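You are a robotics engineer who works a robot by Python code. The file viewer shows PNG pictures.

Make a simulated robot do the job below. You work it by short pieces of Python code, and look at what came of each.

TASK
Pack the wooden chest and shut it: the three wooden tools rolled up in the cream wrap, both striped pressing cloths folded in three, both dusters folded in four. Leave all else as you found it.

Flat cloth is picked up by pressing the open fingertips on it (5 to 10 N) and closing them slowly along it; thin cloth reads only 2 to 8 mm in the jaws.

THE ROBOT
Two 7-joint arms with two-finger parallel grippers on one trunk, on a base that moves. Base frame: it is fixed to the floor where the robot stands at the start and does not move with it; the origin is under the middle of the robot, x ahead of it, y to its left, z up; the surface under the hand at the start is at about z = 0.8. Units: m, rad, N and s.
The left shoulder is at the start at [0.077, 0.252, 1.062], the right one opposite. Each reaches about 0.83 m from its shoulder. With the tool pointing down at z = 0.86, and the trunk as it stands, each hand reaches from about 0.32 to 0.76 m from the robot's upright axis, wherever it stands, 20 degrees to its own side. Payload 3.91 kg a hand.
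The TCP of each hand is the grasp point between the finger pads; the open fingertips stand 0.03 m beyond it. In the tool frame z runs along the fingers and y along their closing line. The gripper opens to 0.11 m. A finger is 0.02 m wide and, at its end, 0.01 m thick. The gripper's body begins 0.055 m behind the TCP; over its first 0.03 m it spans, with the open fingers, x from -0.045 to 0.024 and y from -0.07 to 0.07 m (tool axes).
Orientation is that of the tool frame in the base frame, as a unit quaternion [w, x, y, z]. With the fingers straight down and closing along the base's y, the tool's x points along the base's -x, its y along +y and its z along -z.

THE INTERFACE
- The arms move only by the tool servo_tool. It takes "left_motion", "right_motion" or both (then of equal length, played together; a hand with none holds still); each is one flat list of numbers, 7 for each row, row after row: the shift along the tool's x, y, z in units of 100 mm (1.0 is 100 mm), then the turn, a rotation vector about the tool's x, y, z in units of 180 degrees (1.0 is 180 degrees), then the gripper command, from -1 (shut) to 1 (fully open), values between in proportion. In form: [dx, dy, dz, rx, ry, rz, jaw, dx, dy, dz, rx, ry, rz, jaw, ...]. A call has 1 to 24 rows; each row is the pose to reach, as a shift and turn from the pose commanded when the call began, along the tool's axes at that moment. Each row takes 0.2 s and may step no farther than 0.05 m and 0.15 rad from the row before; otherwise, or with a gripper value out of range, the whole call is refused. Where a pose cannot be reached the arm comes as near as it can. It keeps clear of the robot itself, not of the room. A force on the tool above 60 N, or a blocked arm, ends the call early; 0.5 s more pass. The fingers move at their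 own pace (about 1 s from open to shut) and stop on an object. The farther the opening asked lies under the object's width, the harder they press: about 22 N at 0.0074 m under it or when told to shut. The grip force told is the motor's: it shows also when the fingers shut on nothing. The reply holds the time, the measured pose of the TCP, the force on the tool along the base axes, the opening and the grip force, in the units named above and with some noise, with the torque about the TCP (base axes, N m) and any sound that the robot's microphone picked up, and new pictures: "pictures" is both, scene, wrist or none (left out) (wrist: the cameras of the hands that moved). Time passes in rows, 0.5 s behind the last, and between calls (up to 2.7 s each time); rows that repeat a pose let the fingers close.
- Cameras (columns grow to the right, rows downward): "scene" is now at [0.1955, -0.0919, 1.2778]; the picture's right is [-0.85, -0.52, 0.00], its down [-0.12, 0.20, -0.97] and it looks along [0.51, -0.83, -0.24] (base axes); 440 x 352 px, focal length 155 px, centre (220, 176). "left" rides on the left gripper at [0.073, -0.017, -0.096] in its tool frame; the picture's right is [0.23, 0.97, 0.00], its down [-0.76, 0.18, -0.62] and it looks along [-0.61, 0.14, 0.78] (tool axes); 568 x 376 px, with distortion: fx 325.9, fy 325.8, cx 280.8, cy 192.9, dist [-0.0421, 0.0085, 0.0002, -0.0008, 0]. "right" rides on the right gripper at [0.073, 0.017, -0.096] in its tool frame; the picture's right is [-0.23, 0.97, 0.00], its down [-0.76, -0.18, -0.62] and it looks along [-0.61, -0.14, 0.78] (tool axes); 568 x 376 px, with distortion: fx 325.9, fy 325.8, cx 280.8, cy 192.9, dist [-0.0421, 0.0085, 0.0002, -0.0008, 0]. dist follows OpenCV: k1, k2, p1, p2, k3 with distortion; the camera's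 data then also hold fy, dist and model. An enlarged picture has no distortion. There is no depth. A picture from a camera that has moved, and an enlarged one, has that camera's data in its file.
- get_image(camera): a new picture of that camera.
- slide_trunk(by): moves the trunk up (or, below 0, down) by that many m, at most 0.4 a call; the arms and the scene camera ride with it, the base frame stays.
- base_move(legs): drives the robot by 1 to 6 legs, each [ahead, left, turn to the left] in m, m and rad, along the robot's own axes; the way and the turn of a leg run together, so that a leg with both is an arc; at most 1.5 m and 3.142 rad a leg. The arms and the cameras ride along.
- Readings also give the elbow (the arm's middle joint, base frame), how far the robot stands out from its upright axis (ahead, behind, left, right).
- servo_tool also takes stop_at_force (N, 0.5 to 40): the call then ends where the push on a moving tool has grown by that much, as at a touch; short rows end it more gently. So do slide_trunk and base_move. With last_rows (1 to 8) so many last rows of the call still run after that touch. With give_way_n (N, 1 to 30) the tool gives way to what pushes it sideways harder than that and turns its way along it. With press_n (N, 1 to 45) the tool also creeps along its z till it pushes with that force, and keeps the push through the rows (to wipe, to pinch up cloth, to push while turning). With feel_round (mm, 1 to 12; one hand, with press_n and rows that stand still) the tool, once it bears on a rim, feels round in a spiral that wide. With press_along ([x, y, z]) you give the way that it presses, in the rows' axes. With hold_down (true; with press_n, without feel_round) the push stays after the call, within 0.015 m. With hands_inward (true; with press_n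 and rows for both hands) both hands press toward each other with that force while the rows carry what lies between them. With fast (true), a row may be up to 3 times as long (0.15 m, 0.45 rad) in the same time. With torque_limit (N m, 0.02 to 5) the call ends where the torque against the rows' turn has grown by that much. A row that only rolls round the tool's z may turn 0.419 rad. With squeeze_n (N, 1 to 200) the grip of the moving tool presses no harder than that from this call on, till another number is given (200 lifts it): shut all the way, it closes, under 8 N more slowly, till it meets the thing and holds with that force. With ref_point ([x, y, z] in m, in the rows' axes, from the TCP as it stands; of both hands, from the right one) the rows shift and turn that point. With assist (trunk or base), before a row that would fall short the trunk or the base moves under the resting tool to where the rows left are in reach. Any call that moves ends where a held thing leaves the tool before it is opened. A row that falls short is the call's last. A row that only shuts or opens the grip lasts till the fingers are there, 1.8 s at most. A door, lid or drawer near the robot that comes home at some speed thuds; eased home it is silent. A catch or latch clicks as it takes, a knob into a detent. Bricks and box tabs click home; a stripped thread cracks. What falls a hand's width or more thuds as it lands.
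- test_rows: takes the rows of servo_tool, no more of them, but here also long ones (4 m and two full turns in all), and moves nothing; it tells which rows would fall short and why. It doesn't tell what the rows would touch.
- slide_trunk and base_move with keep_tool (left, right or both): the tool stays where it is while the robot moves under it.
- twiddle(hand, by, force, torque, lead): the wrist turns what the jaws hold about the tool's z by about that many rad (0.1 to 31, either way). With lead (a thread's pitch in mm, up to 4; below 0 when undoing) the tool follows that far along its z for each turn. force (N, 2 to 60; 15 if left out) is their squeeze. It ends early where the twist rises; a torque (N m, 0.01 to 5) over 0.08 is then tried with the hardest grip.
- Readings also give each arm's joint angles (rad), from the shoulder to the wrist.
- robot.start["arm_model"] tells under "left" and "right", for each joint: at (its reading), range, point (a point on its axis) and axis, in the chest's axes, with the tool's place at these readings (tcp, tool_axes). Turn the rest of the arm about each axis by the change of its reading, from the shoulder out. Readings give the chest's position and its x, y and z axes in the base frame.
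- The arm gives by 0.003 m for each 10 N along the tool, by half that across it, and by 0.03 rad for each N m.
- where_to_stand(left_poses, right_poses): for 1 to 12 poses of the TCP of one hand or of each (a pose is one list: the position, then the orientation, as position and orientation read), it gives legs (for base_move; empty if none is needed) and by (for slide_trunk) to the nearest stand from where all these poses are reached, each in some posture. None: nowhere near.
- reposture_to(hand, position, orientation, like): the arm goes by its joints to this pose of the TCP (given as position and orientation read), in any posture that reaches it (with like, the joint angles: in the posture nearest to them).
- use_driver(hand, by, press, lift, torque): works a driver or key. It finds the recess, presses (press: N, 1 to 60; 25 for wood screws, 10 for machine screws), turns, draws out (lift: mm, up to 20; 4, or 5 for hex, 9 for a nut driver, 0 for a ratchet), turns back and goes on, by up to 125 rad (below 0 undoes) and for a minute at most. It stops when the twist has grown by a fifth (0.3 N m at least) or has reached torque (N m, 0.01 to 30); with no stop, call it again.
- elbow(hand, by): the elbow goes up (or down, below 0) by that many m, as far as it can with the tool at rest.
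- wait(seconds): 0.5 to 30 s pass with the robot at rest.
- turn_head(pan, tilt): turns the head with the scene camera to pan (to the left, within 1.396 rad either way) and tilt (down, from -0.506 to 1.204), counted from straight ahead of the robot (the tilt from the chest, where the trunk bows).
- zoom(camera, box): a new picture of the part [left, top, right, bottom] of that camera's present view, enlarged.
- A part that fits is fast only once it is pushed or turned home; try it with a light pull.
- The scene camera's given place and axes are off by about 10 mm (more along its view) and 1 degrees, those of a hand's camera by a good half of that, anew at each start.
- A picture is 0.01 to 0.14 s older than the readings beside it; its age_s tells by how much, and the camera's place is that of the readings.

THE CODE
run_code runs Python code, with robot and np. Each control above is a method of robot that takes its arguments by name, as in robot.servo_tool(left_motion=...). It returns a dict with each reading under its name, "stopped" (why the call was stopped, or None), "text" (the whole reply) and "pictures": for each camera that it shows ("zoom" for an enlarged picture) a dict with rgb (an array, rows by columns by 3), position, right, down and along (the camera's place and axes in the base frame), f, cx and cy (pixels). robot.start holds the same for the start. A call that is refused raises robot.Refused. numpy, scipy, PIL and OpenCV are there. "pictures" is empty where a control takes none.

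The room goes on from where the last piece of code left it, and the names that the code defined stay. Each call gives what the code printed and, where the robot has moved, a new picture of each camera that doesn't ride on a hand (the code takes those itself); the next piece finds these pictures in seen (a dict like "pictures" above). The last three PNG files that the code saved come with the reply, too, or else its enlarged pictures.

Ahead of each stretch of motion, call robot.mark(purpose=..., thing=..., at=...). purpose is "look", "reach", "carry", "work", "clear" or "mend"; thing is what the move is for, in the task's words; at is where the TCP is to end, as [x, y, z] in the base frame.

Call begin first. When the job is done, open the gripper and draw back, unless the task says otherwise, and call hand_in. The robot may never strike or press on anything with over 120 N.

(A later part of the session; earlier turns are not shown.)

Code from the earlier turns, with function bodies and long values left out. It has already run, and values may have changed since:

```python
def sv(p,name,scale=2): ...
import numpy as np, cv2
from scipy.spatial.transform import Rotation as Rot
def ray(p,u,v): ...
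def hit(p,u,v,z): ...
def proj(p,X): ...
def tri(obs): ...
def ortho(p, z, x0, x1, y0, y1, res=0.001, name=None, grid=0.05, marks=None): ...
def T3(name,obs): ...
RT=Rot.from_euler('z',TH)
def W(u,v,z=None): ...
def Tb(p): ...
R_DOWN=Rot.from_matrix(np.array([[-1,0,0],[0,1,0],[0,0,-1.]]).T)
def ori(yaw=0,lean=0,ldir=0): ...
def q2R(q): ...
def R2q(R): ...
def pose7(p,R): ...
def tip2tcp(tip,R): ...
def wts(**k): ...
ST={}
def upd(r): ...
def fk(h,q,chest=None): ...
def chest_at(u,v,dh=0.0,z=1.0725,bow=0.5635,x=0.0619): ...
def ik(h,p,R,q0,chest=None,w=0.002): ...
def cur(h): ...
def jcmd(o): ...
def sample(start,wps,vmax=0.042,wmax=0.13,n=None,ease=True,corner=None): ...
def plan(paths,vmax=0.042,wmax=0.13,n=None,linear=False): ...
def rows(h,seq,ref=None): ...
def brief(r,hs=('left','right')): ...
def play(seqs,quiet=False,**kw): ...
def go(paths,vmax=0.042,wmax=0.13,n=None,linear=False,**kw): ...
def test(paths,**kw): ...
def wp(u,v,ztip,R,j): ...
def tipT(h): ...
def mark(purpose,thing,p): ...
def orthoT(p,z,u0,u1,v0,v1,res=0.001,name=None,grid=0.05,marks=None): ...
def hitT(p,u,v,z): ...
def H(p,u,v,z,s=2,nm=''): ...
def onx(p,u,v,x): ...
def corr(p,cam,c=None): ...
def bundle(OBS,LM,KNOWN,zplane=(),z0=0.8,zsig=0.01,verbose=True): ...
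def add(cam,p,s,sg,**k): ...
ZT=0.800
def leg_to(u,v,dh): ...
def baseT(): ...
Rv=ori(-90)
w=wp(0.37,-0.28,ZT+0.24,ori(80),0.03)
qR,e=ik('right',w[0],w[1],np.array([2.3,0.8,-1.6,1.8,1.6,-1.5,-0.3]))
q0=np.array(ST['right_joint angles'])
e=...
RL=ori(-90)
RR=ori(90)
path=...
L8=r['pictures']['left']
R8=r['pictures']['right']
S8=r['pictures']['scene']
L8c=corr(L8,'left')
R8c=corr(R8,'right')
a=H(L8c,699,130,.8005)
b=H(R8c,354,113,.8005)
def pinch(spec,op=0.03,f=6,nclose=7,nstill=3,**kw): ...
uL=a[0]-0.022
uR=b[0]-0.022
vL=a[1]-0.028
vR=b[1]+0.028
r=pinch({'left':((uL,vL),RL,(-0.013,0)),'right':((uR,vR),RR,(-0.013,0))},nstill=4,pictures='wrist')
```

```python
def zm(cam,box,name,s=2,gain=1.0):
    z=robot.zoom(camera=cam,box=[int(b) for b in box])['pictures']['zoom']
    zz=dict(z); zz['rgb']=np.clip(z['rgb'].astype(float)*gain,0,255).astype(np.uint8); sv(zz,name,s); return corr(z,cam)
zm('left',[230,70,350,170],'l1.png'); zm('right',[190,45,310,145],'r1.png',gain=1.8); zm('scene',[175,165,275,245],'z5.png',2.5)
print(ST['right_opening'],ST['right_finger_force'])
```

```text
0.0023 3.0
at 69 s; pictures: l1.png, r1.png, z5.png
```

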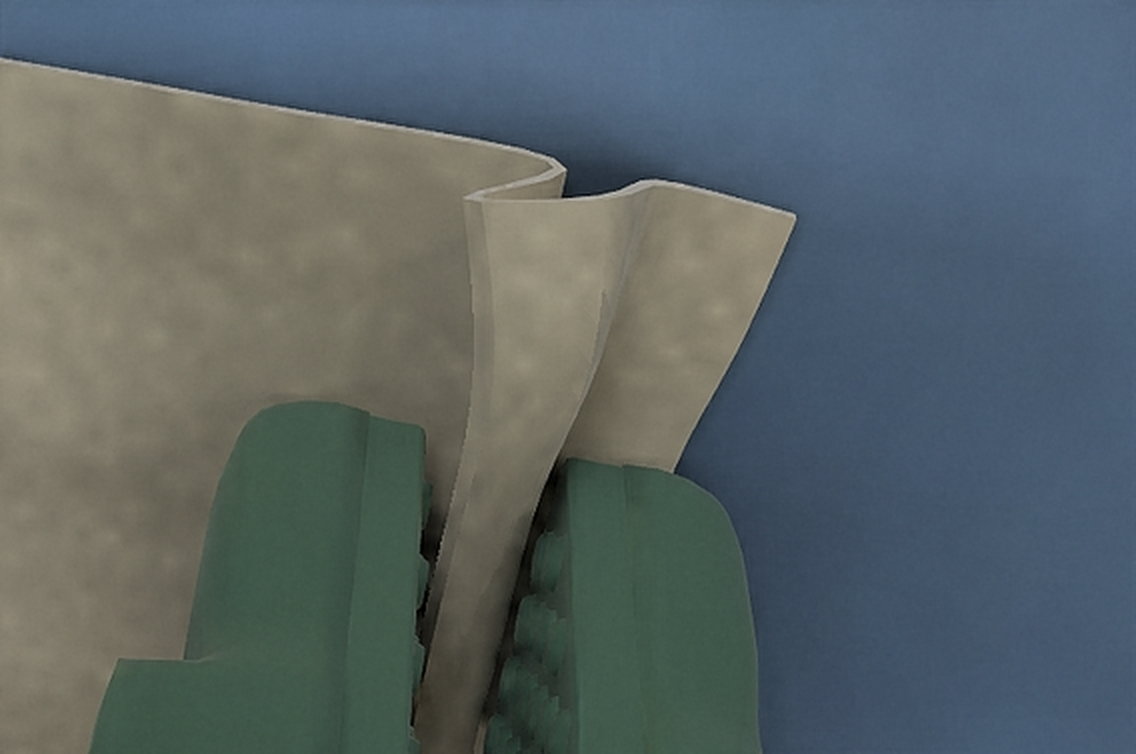

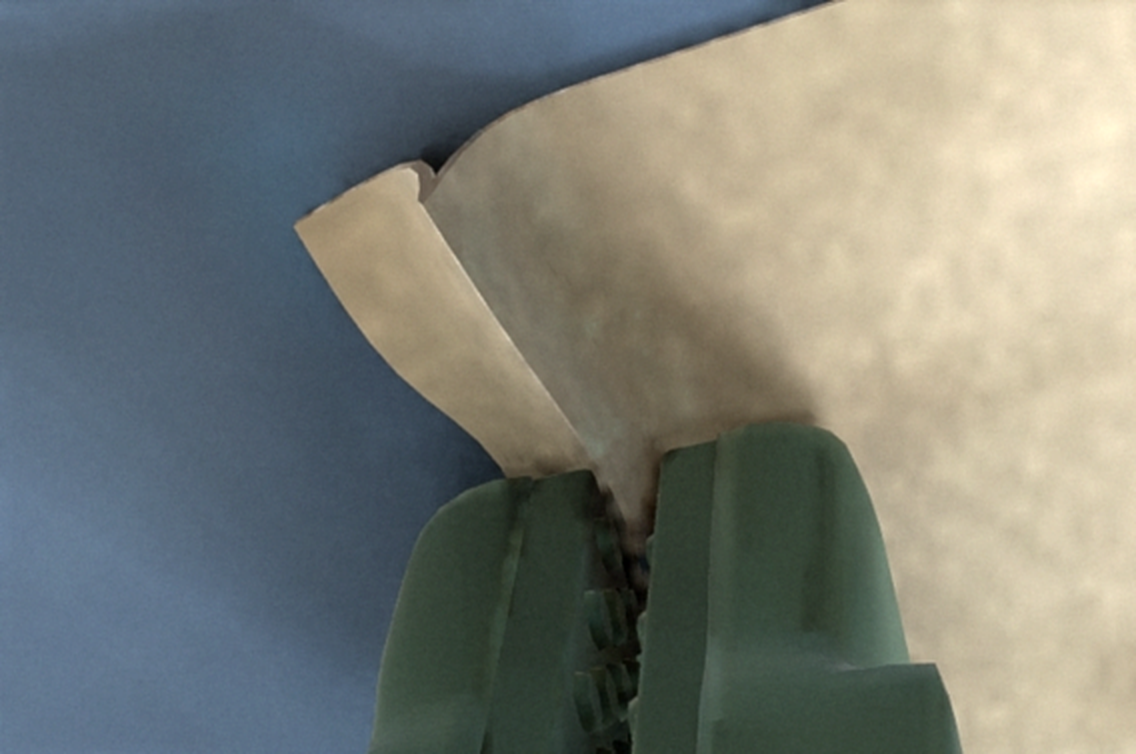

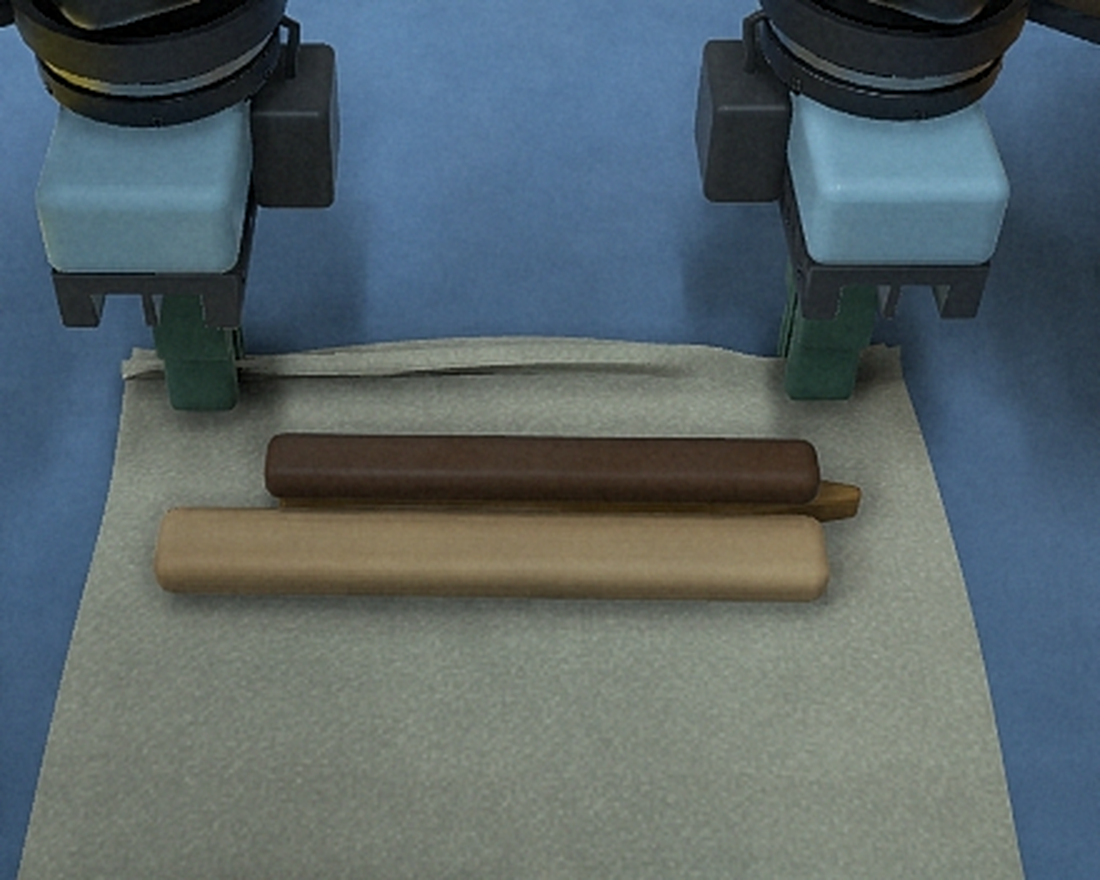

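```python
OFF={'left':np.array([0,0,0.]),'right':np.array([0.007,0.0,0.005])}
def wpo(h,u,v,z,R,j):
    o=OFF[h]; return wp(u+o[0],v+o[1],z+o[2],R,j)
mark('work','cream wrap',wp(0.45,-0.024,ZT+.035,ori(-90,55,180),0)[0])
def both(pts,vL,vR):
    return {'left':[wpo('left',u,vL,z,ori(-90,l,180),j) for u,z,l,j in pts],'right':[wpo('right',u,vR,z,ori(90,l,180),j) for u,z,l,j in pts]}
r=go(both([(0.523,0.812,0,0),(0.513,0.829,6,0)],-0.0235,-0.223),vmax=0.012,pictures='wrist')
sv(r['pictures']['left'],'l1.png',2); zm('right',[130,20,430,230],'r1.png',gain=1.6); zm('scene',[175,165,275,245],'z5.png',2.5)
```

```text
t=70.4 
 left T[ 0.5083 -0.0236  0.8561] z^[ 0.1   0.01 -0.99] open 0.0065 grip 14.1 F[-0.2 -0.6  0.6] q[ 2.02  0.44 -1.47  1.55  1.38 -1.58 -0.46] elbowT[0.33 0.24 1.03]
 right T[ 0.5152 -0.2237  0.8607] z^[ 0.1   0.01 -0.99] open 0.0023 grip 2.9 F[ 0.3 -0.5 -0.5] q[ 2.18  0.39 -1.69  1.49  1.54 -1.42 -0.48] elbowT[ 0.33 -0.48  1.08]
  > left joints allow a turn about the tool's z of: [2.443, -3.665]
  > right joints allow a turn about the tool's z of: [3.491, -2.443]
 rows 3 err 0.0036
at 71 s; pictures: scene, l1.png, r1.png, z5.png
```

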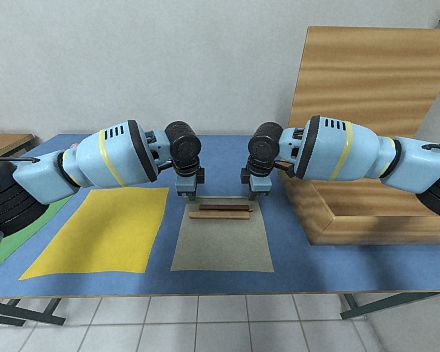

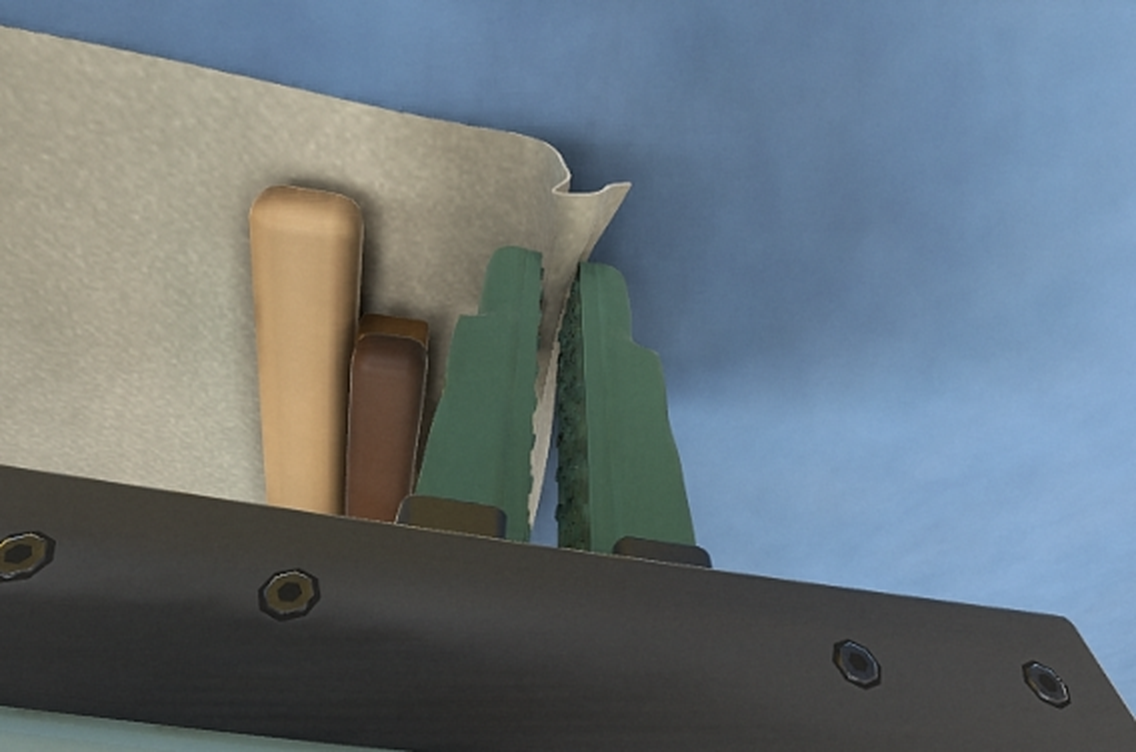

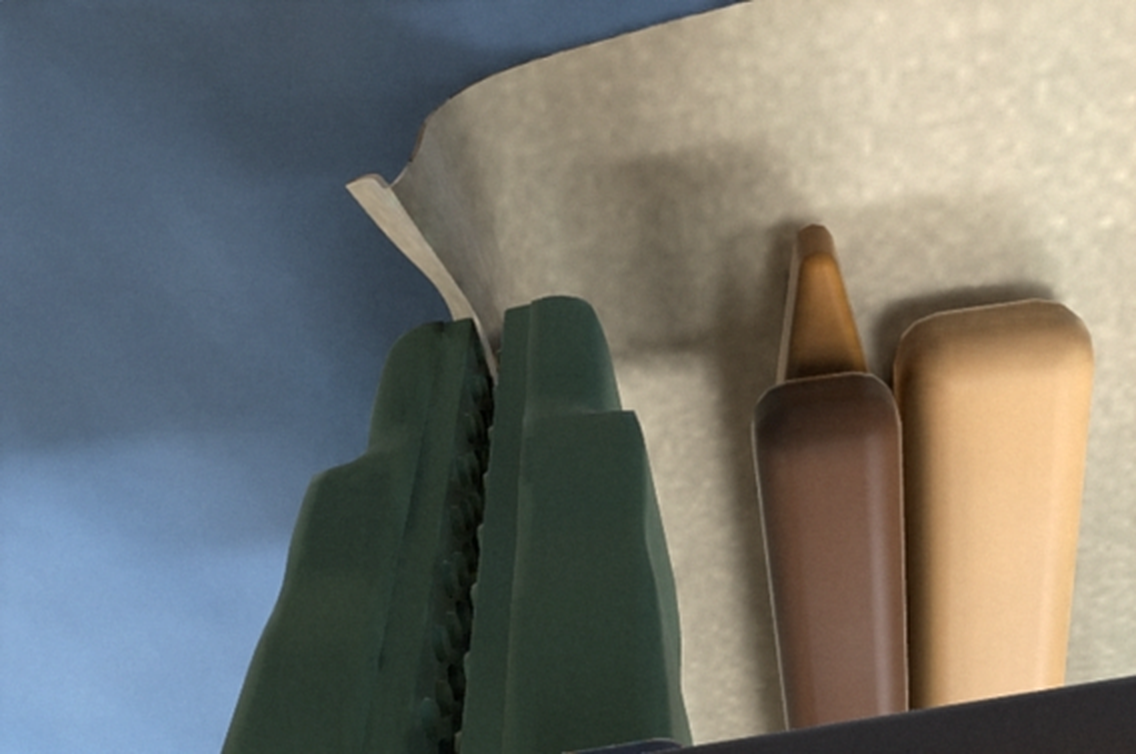

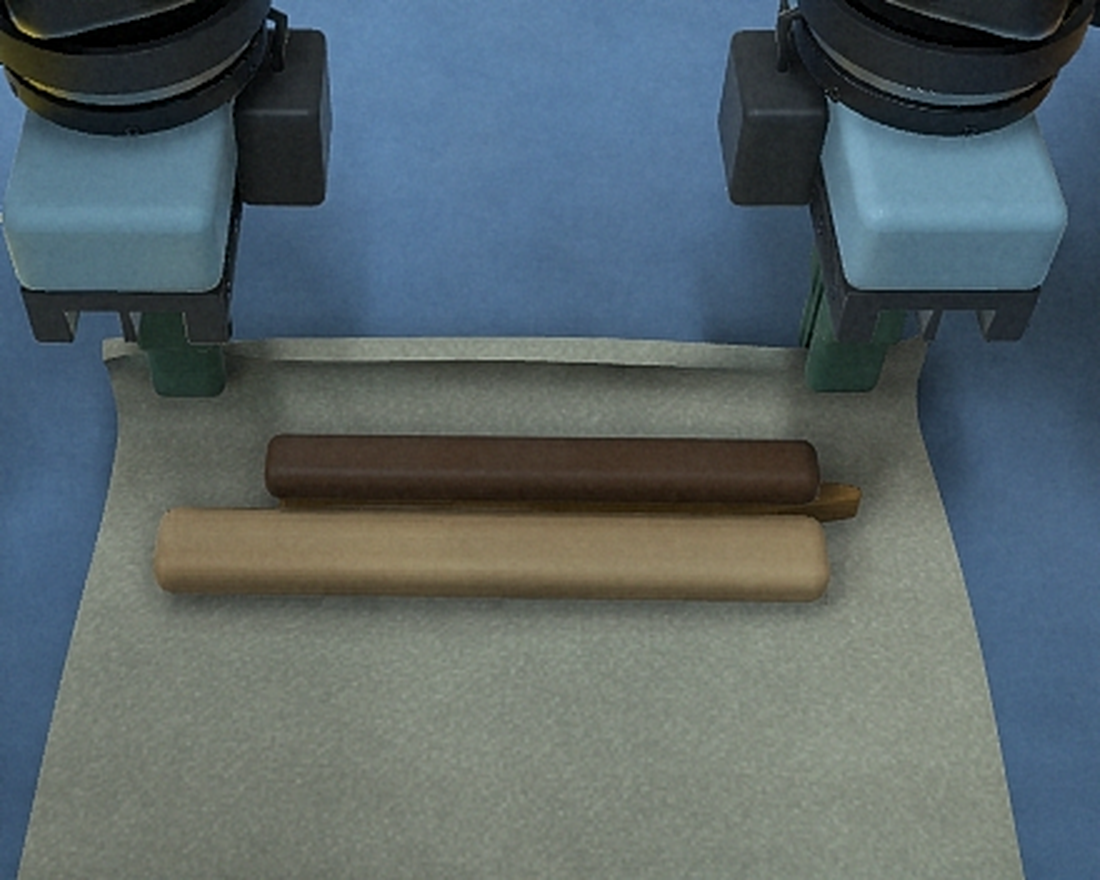

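```python
path=both([(0.492,0.843,20,0),(0.468,0.842,40,0),(0.450,0.835,55,0)],-0.0235,-0.223)
t_=test(path)
if 'every row is in reach' in t_['text']:
    r=go(path,pictures='wrist')
    sv(r['pictures']['left'],'l1.png',2); zm('right',[130,20,430,230],'r1.png',gain=1.6); zm('scene',[165,165,285,261],'z5.png',2.5)
```

```text
N 7 every row is in reach
t=72.5 
 left T[ 0.4262 -0.0235  0.8518] z^[ 0.82 -0.   -0.57] open 0.0067 grip 14.4 F[-0.1 -3.2  0.3] q[ 1.95  0.58 -1.76  2.31  0.32 -1.67  0.2 ] elbowT[0.3  0.28 1.  ]
 right T[ 0.433  -0.2231  0.8566] z^[ 0.82 -0.01 -0.57] open 0.0023 grip 2.9 F[ 0.3  0.3 -0.1] q[ 2.19  0.48 -1.97  2.27  0.44 -1.57  0.39] elbowT[ 0.31 -0.51  1.07]
  > left joints allow a turn about the tool's z of: [4.014, -4.363]
  > right joints allow a turn about the tool's z of: [4.363, -4.014]
 rows 7 err 0.0008
at 73 s; pictures: scene, l1.png, r1.png, z5.png
```

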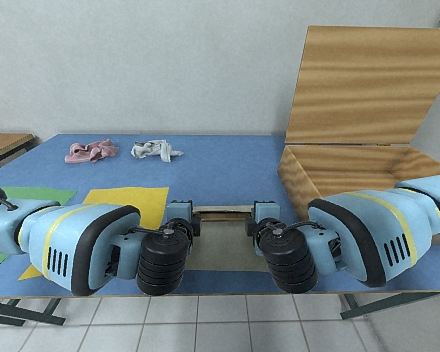

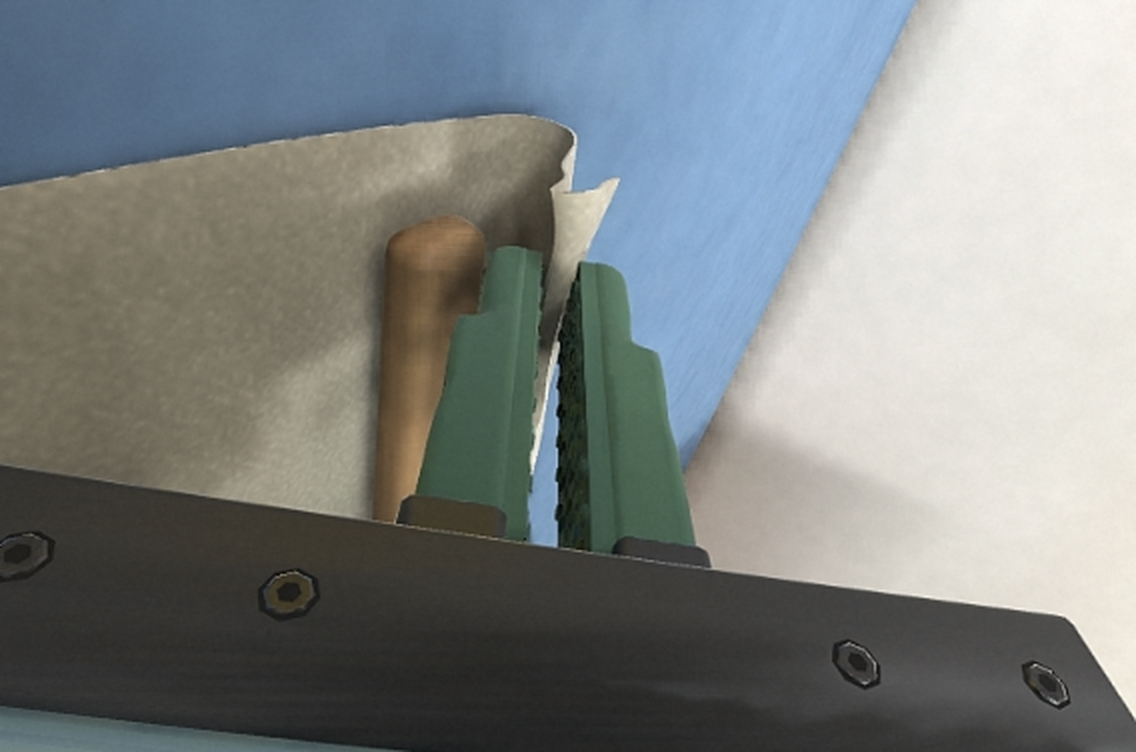

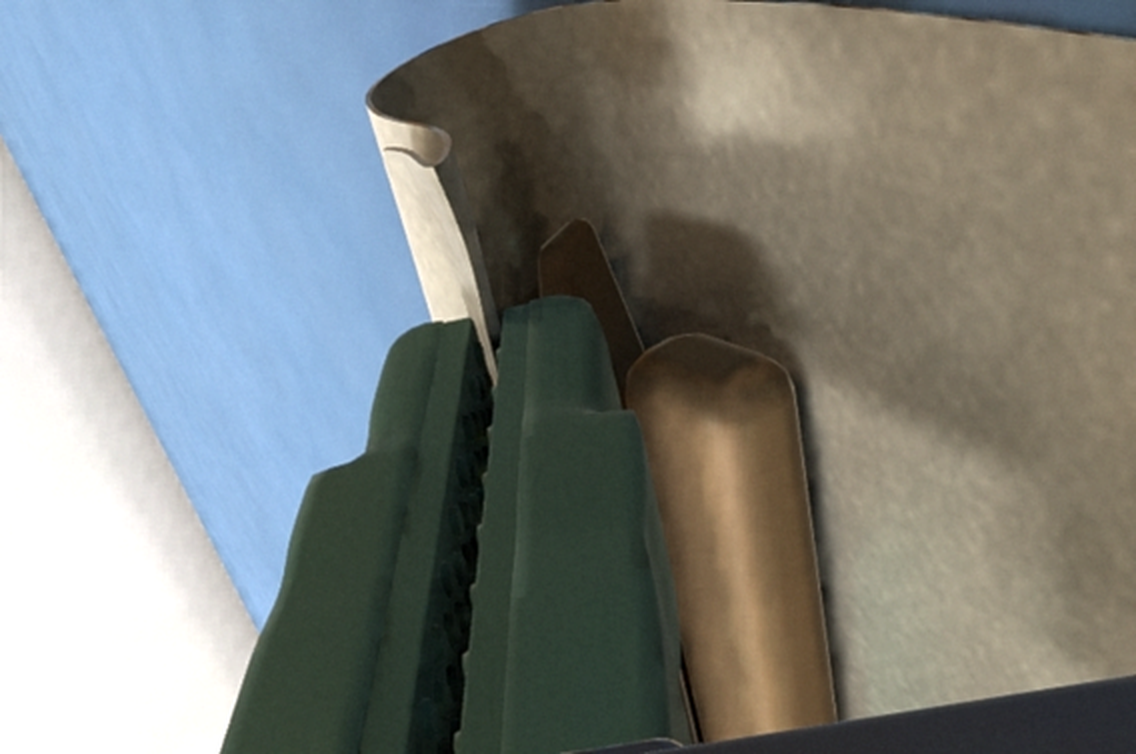

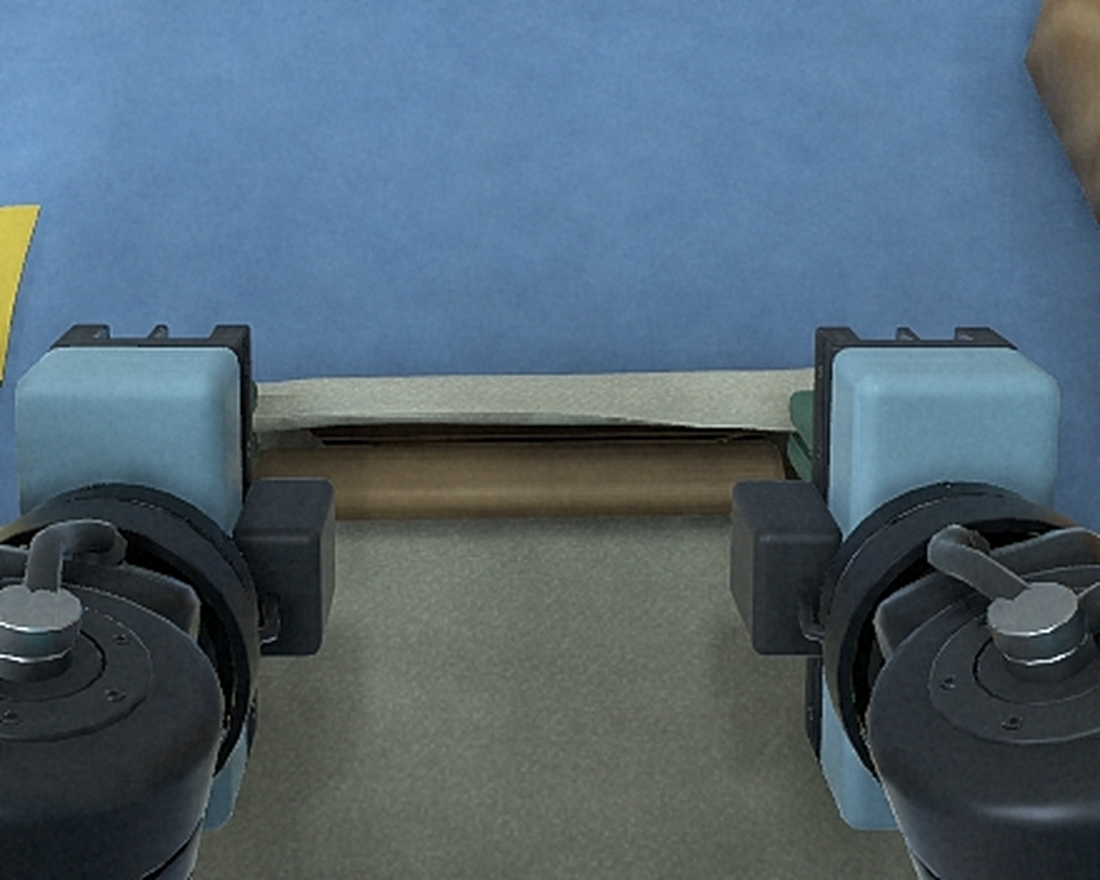

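```python
r=go(both([(0.438,0.831,56,0),(0.428,0.826,56,0)],-0.0235,-0.223),vmax=0.008,pictures='wrist')
sv(r['pictures']['left'],'l1.png',2); zm('right',[130,20,430,230],'r1.png',gain=1.6); zm('scene',[165,165,285,261],'z5.png',2.5)
```

```text
t=73.8 
 left T[ 0.403  -0.0235  0.8429] z^[ 0.83 -0.   -0.56] open 0.0067 grip 14.4 F[-0.2 -3.1  0.4] q[ 1.91  0.57 -1.79  2.37  0.25 -1.74  0.24] elbowT[0.3  0.28 0.99]
 right T[ 0.41   -0.223   0.8482] z^[ 0.83  0.   -0.56] open 0.0023 grip 2.5 F[0.2 0.2 0.1] q[ 2.15  0.47 -2.    2.33  0.38 -1.64  0.43] elbowT[ 0.32 -0.51  1.06]
  > left joints allow a turn about the tool's z of: [4.189, -4.189]
  > right joints allow a turn about the tool's z of: [4.189, -4.189]
 rows 4 err 0.0005
at 74 s; pictures: scene, l1.png, r1.png, z5.png
```

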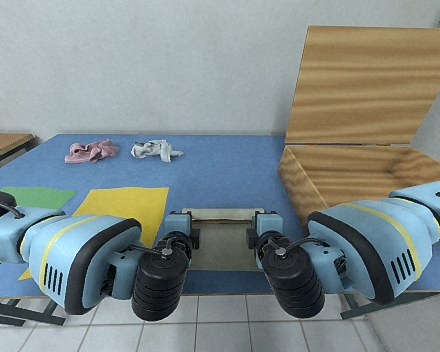

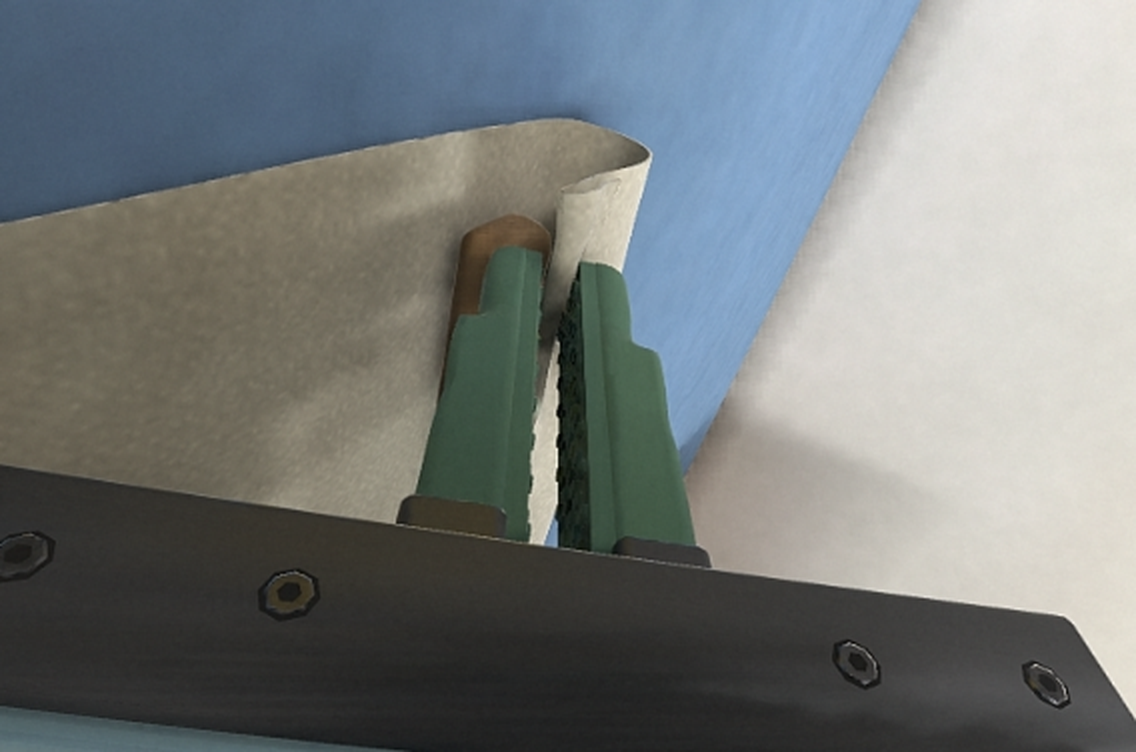

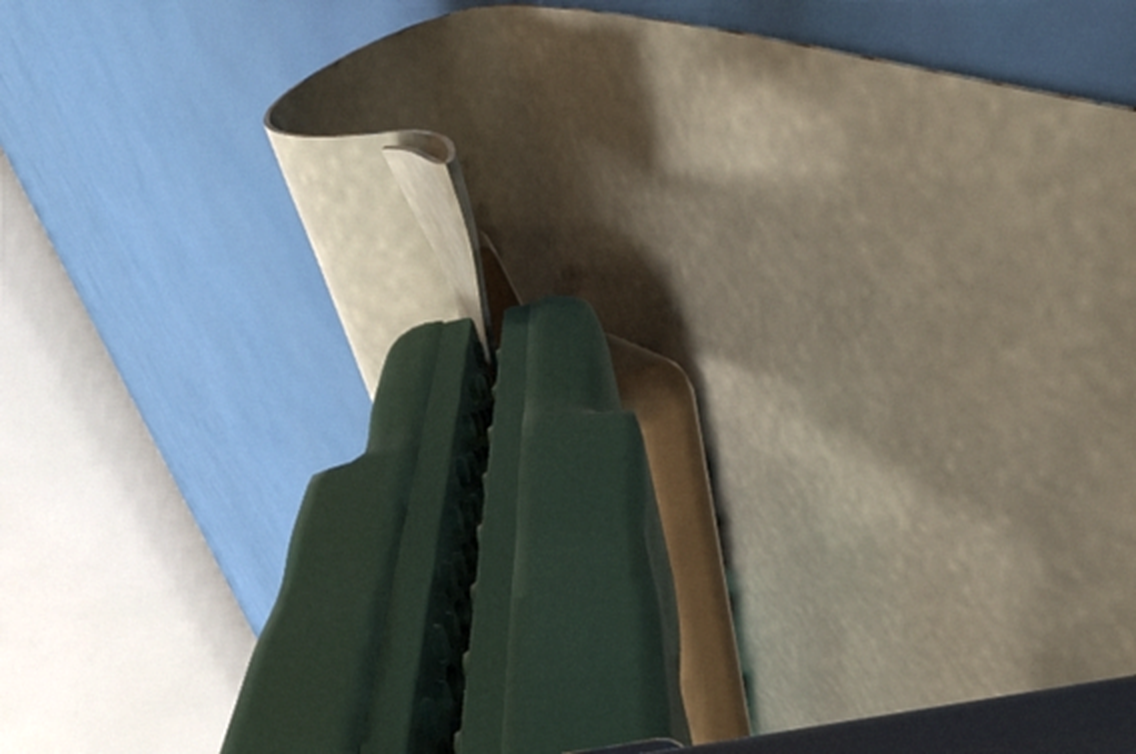

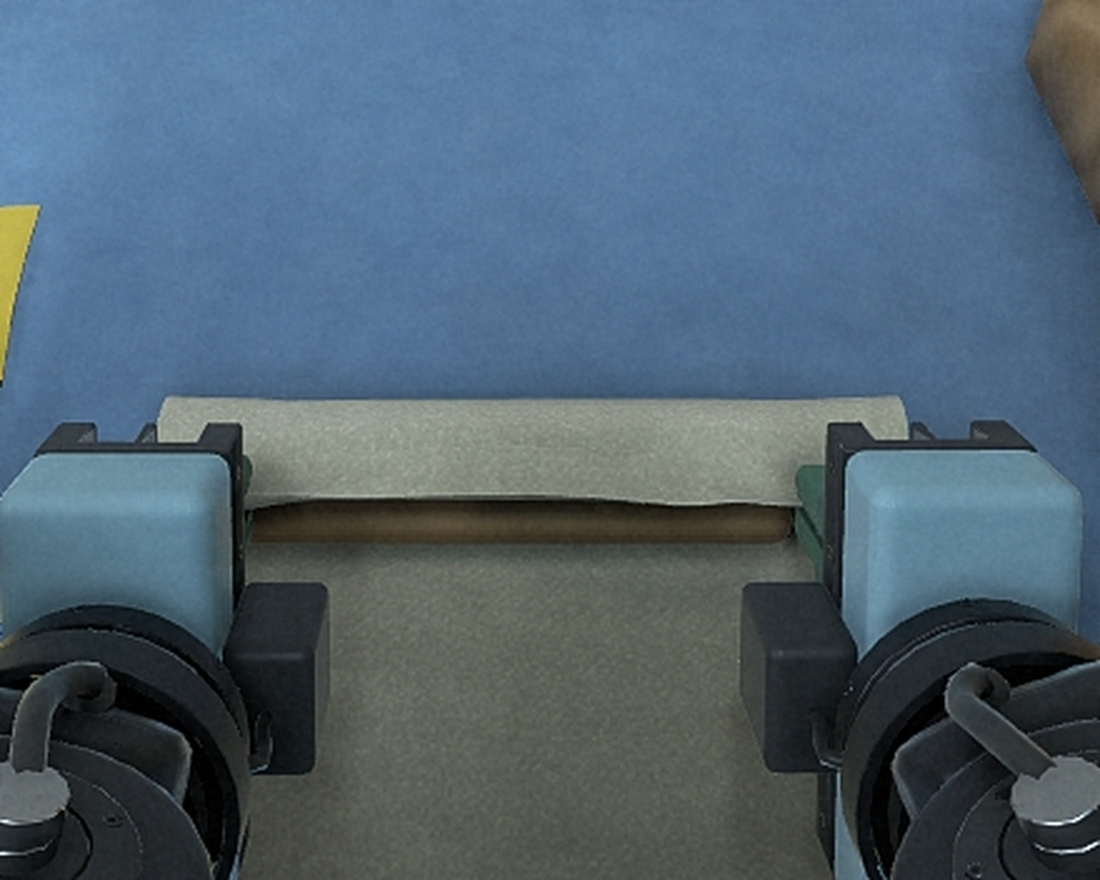

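```python
mark('clear','cream wrap',wp(0.44,-0.11,ZT+.075,ori(-90),0)[0])
pa=both([(0.433,0.831,56,0.018),(0.415,0.838,54,0.022),(0.40,0.86,42,0.03)],-0.0235,-0.223)
pa['left'].append(wp(0.445,-0.10,ZT+0.08,ori(-90,0,0),0.075)); pa['right'].append(wp(0.43,-0.29,ZT+0.11,ori(90),0.06))
sq=plan(pa)
sq={h:[s[0][:2]+(0.014,),s[0][:2]+(0.018,)]+s[1:] for h,s in sq.items()}
r=play(sq,pictures='wrist')
sv(r['pictures']['left'],'l1.png',2); zm('right',[130,20,430,230],'r1.png',gain=1.6); zm('scene',[165,165,285,261],'z5.png',2.5)
```

```text
t=76.2 
 left T[ 0.4455 -0.1001  0.9096] z^[-0.01  0.01 -1.  ] open 0.0749 grip 0.2 F[-0.2 -0.1  0.5] q[ 2.04  0.27 -1.35  1.6   1.49 -1.78 -0.25] elbowT[0.34 0.18 1.04]
 right T[ 0.4298 -0.2898  0.9395] z^[-0. -0. -1.] open 0.0602 grip 0.1 F[ 0.1 -0.1 -0.1] q[ 2.3   0.66 -1.59  1.84  1.73 -1.62 -0.4 ] elbowT[ 0.29 -0.56  1.11]
  > left joints allow a turn about the tool's z of: [2.618, -3.142]
  > right joints allow a turn about the tool's z of: [3.665, -2.618]
 rows 10 err 0.0006
at 76 s; pictures: scene, l1.png, r1.png, z5.png
```

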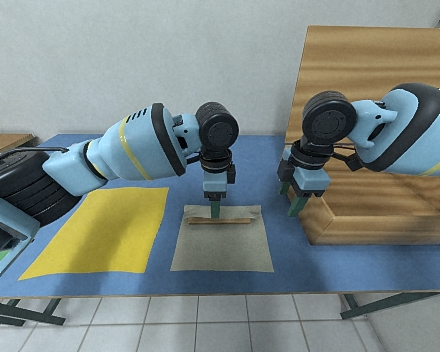

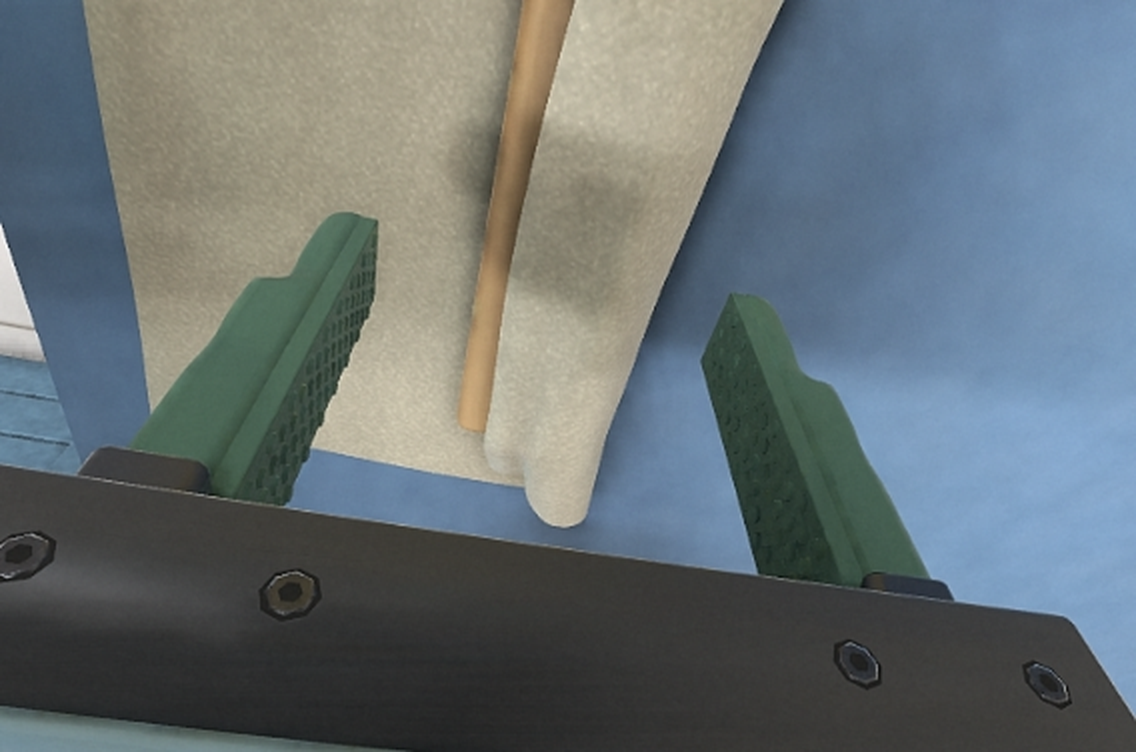

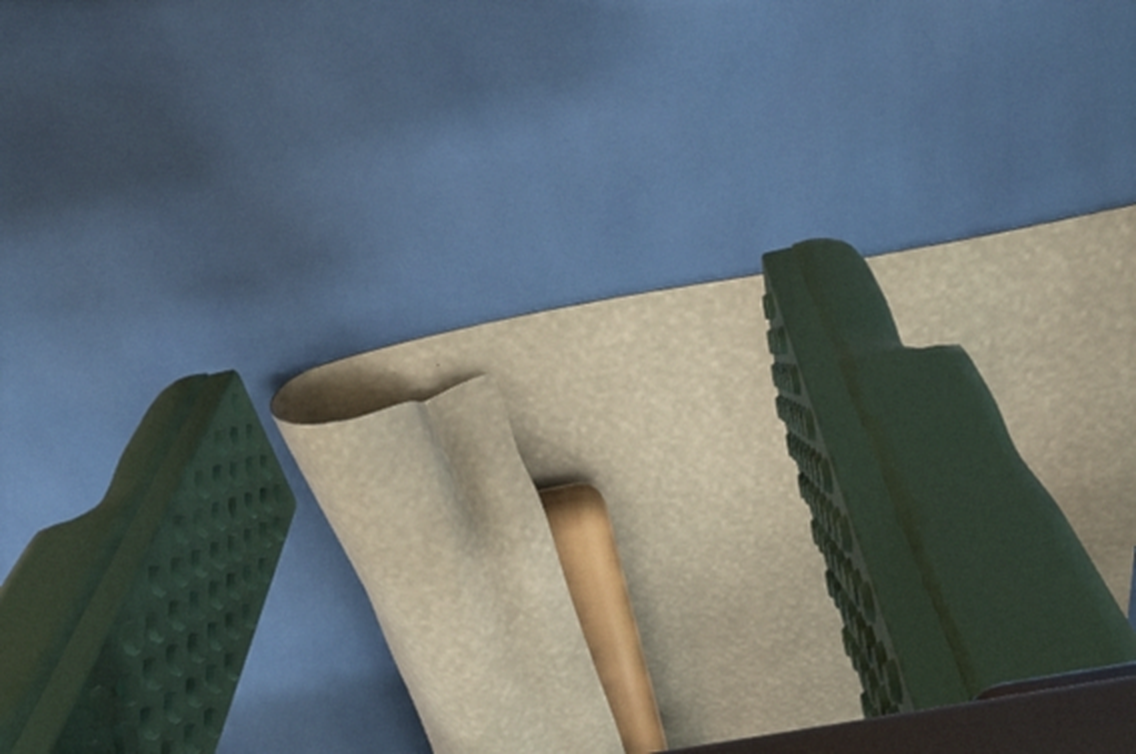

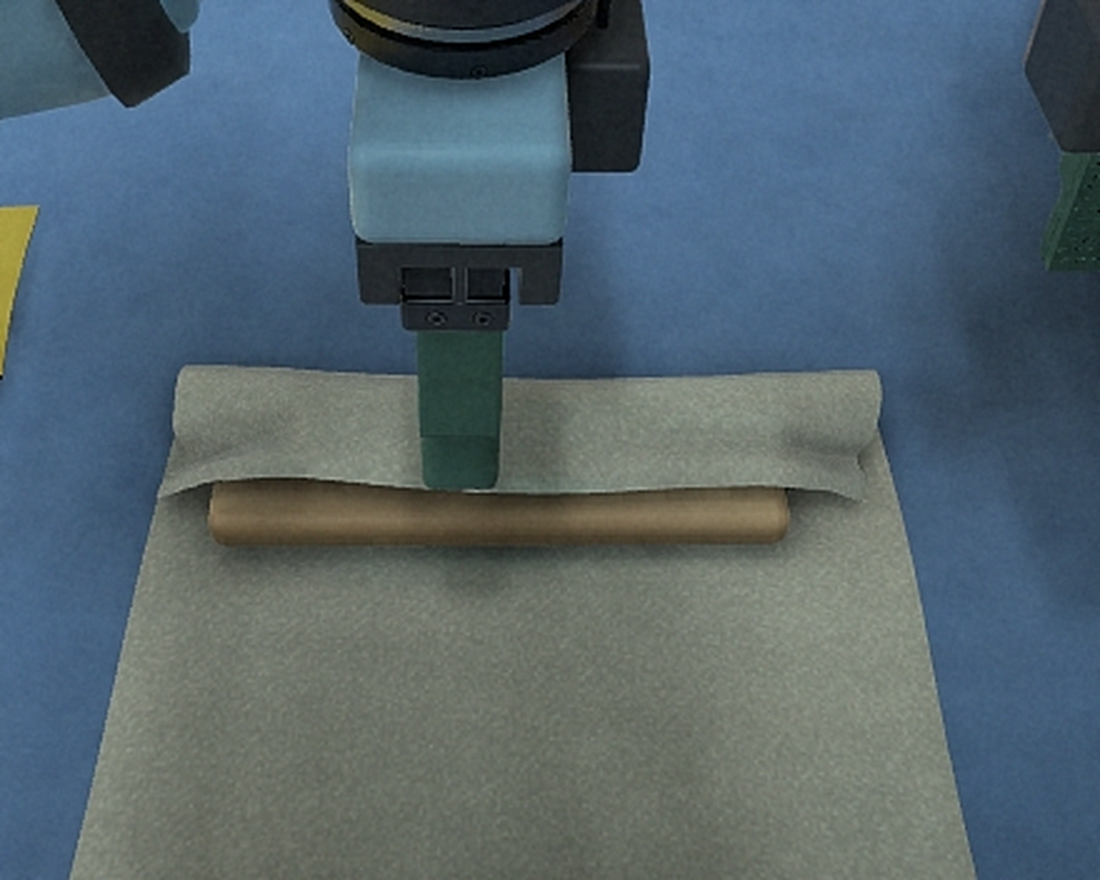

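```python
L9=corr(r['pictures']['left'],'left'); R9=corr(r['pictures']['right'],'right')
for u,v,z in [(521,0,.805),(458,420,.805),(572,0,.818),(505,300,.818),(785,0,.812),(655,300,.812),(604,440,.812),(85,0,.801),(150,410,.801)]: H(L9,u,v,z)
def oriR(h,phi,out=15):
    s=1 if h=='left' else -1
    return RT*Rot.from_euler('y',np.radians(-phi))*Rot.from_euler('x',np.radians(-s*out))*Rot.from_euler('z',np.radians(-90*s))*R_DOWN
print(RT.inv().apply(oriR('left',70).apply([0,0,1])),RT.inv().apply(oriR('right',0).apply([0,0,1])))
for ub in(-0.066,-0.14):
  ch=chest_at(ub,-0.125,0)
  for h,v in(('left',-0.075),('right',-0.18)):
    q=np.array(ST[h+'_joint angles'])
    for phi,u,z in[(0,.45,.805),(-20,.43,.815),(30,.44,.82),(70,.43,.835)]:
        w=wp(u,v,z,oriR(h,phi),0); q,e=ik(h,w[0],w[1],q,ch); pts=fk(h,q,ch)[2]; print(ub,h,phi,q.round(2),round(e,4),Tb(pts[3]).round(2),Tb(pts[5]).round(2))
```

```text
[ 0.426 -0.056  0.805]
 [ 0.4292 -0.2083  0.805 ]
 [ 0.4388 -0.0513  0.818 ]
 [ 0.4377 -0.1408  0.818 ]
 [ 0.4926 -0.0391  0.812 ]
 [ 0.4875 -0.1326  0.812 ]
 [ 0.4877 -0.199   0.812 ]
 [ 0.3075 -0.0824  0.801 ]
 [ 0.3029 -0.2366  0.801 ]
[ 0.90767337 -0.25881905 -0.33036609] [ 2.28332614e-17  2.58819045e-01 -9.65925826e-01]
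-0.066 left 0 [ 1.83  0.48 -1.31  1.72  1.42 -1.48 -0.38] 0.0 [0.31 0.25 0.98] [ 0.45 -0.02  1.02]
-0.066 left -20 [ 1.83  0.39 -1.26  1.48  1.7  -1.67 -0.45] 0.0 [0.32 0.23 0.97] [ 0.5  -0.02  1.01]
-0.066 left 30 [ 1.72  0.57 -1.31  2.15  0.8  -1.46 -0.16] 0.0 [0.29 0.28 0.95] [ 0.33 -0.02  1.  ]
-0.066 left 70 [ 1.55  0.6  -1.6   2.35 -0.25 -1.49 -0.02] 0.0 [0.26 0.29 0.9 ] [ 0.23 -0.02  0.91]
-0.066 right 0 [ 2.06  0.51 -1.6   1.73  1.59 -1.27 -0.37] 0.0 [ 0.32 -0.51  1.04] [ 0.45 -0.24  1.02]
-0.066 right -20 [ 2.01  0.43 -1.53  1.49  1.89 -1.49 -0.49] 0.0 [ 0.33 -0.49  1.03] [ 0.5  -0.24  1.01]
-0.066 right 30 [ 1.91  0.61 -1.52  2.16  0.86 -1.33 -0.04] 0.0 [ 0.3  -0.54  1.  ] [ 0.33 -0.24  1.  ]
-0.066 right 70 [ 1.73  0.6  -1.78  2.36 -0.21 -1.52  0.13] 0.0 [ 0.28 -0.54  0.94] [ 0.23 -0.24  0.91]
-0.14 left 0 [ 1.88  0.36 -1.3   1.37  1.45 -1.48 -0.6 ] 0.0 [0.25 0.22 0.99] [ 0.45 -0.02  1.02]
-0.14 left -20 [ 1.89  0.23 -1.25  1.05  1.67 -1.72 -0.7 ] 0.0 [0.26 0.17 0.99] [ 0.5  -0.02  1.01]
-0.14 left 30 [ 1.73  0.51 -1.25  1.89  0.85 -1.37 -0.35] 0.0 [0.22 0.26 0.95] [ 0.33 -0.02  1.  ]
-0.14 left 70 [ 1.5   0.58 -1.41  2.14 -0.16 -1.27 -0.13] 0.0 [0.18 0.29 0.89] [ 0.23 -0.02  0.91]
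-0.14 right 0 [ 2.06  0.39 -1.58  1.38  1.66 -1.3  -0.61] 0.0 [ 0.26 -0.48  1.04] [ 0.45 -0.24  1.02]
-0.14 right -20 [ 2.02  0.26 -1.52  1.06  1.9  -1.59 -0.73] 0.0 [ 0.27 -0.43  1.03] [ 0.5  -0.24  1.01]
-0.14 right 30 [ 1.9   0.56 -1.47  1.89  0.94 -1.23 -0.25] 0.0001 [ 0.23 -0.53  1.  ] [ 0.33 -0.24  1.  ]
-0.14 right 70 [ 1.67  0.61 -1.59  2.15 -0.13 -1.28  0.02] 0.0 [ 0.2  -0.54  0.93] [ 0.23 -0.24  0.91]
at 76 s; pictures: none, as the robot has not moved
```

```python
mark('reach','cream wrap',wp(0.447,-0.075,ZT+.005,oriR('left',0),0)[0])
r=upd(robot.slide_trunk(by=0.10,keep_tool='both')); brief(r); print(ST['chest position'],ST['chest axes'],ST['head pan, tilt'],ST['trunk travel left (down, up)'],baseT())
for h,v in(('left',-0.075),('right',-0.18)):
    q=np.array(ST[h+'_joint angles'])
    for phi,u,z in[(0,.45,.805),(-20,.43,.815),(30,.44,.82),(70,.43,.835)]:
        w=wp(u,v,z,oriR(h,phi),0); q,e=ik(h,w[0],w[1],q); pts=fk(h,q)[2]; print(h,phi,q.round(2),round(e,4),Tb(pts[3]).round(2),Tb(pts[5]).round(2))
```

```text
t=78.4 
 left T[ 0.4446 -0.0996  0.9095] z^[ 0.  0. -1.] open 0.0749 grip 0.0 F[-0.1 -0.3  0.4] q[ 1.8   0.27 -1.5   1.51  1.38 -1.58 -0.32] elbowT[0.32 0.18 1.1 ]
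 right T[ 0.4299 -0.2897  0.9393] z^[ 0. -0. -1.] open 0.0602 grip 0.0 F[ 0.  -0.1 -0.7] q[ 2.05  0.62 -1.75  1.77  1.59 -1.42 -0.44] elbowT[ 0.27 -0.55  1.18]
[-0.0493, -0.1191, 1.1715] [[0.8963, -0.1729, -0.4084], [0.1895, 0.9819, 0.0], [0.401, -0.0774, 0.9128]] [0.0, 0.721] [-0.425, 0.089] (array([-0.066, -0.125]), -0.6)
left 0 [ 1.61  0.45 -1.46  1.55  1.35 -1.27 -0.5 ] 0.0 [0.29 0.24 1.05] [ 0.45 -0.02  1.02]
left -20 [ 1.6   0.35 -1.39  1.28  1.64 -1.51 -0.63] 0.0 [0.3  0.21 1.05] [ 0.5  -0.02  1.01]
left 30 [ 1.4   0.57 -1.39  1.98  0.6  -1.26 -0.22] 0.0 [0.24 0.28 1.  ] [ 0.33 -0.02  1.  ]
left 70 [ 1.18  0.6  -1.58  2.08 -0.48 -1.24  0.05] 0.0 [0.2  0.29 0.95] [ 0.23 -0.02  0.91]
right 0 [ 1.79  0.43 -1.73  1.53  1.52 -1.09 -0.49] 0.0 [ 0.3  -0.49  1.1 ] [ 0.45 -0.24  1.02]
right -20 [ 1.75  0.33 -1.63  1.25  1.83 -1.37 -0.68] 0.0 [ 0.3  -0.46  1.08] [ 0.5  -0.24  1.01]
right 30 [ 1.55  0.56 -1.56  1.96  0.65 -1.17 -0.12] 0.0001 [ 0.26 -0.53  1.04] [ 0.33 -0.24  1.  ]
right 70 [ 1.32  0.58 -1.73  2.07 -0.45 -1.28  0.16] 0.0 [ 0.22 -0.54  0.98] [ 0.23 -0.24  0.91]
at 78 s; pictures: scene
```

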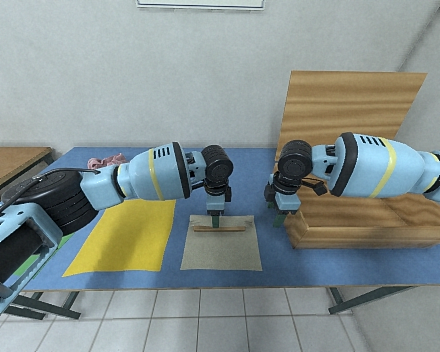

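```python
VA,VB=-0.078,-0.178
R0L=oriR('left',0)
r=go({'left':[wp(0.459,VA,ZT+0.04,R0L,0.08),wp(0.459,VA,ZT+0.0058,R0L,0.078)]},vmax=0.025)
sq=[wp(0.459-0.011*k,VA,ZT+0.0058,R0L,0.078-0.036*k) for k in(0.33,0.66,1.0)]+[wp(0.448,VA,ZT+0.0058,R0L,0.025)]*2
r=play({'left':sq},pictures='wrist')
sv(r['pictures']['left'],'l1.png',2); zm('right',[130,20,430,230],'r1.png',gain=1.6); zm('scene',[170,185,270,265],'z5.png',2.5)
```

```text
t=79.8 
 left T[ 0.4595 -0.07    0.8347] z^[-0.   -0.26 -0.97] open 0.0779 grip 0.1 F[-0.3 -0.9  0.2] q[ 1.6   0.43 -1.44  1.5   1.35 -1.29 -0.52] elbowT[0.29 0.23 1.05]
  > left joints allow a turn about the tool's z of: [2.443, -4.189]
 rows 4 err 0.0006
t=81.5 
 left T[ 0.4486 -0.0707  0.8349] z^[ 0.   -0.26 -0.97] open 0.0412 grip 21.7 F[ 0.9 -5.1  0.2] q[ 1.59  0.44 -1.44  1.55  1.33 -1.29 -0.48] elbowT[0.29 0.24 1.04]
  > left joints allow a turn about the tool's z of: [2.443, -4.189]
 rows 5 err 0.0008
at 84 s; pictures: scene, l1.png, r1.png, z5.png
```

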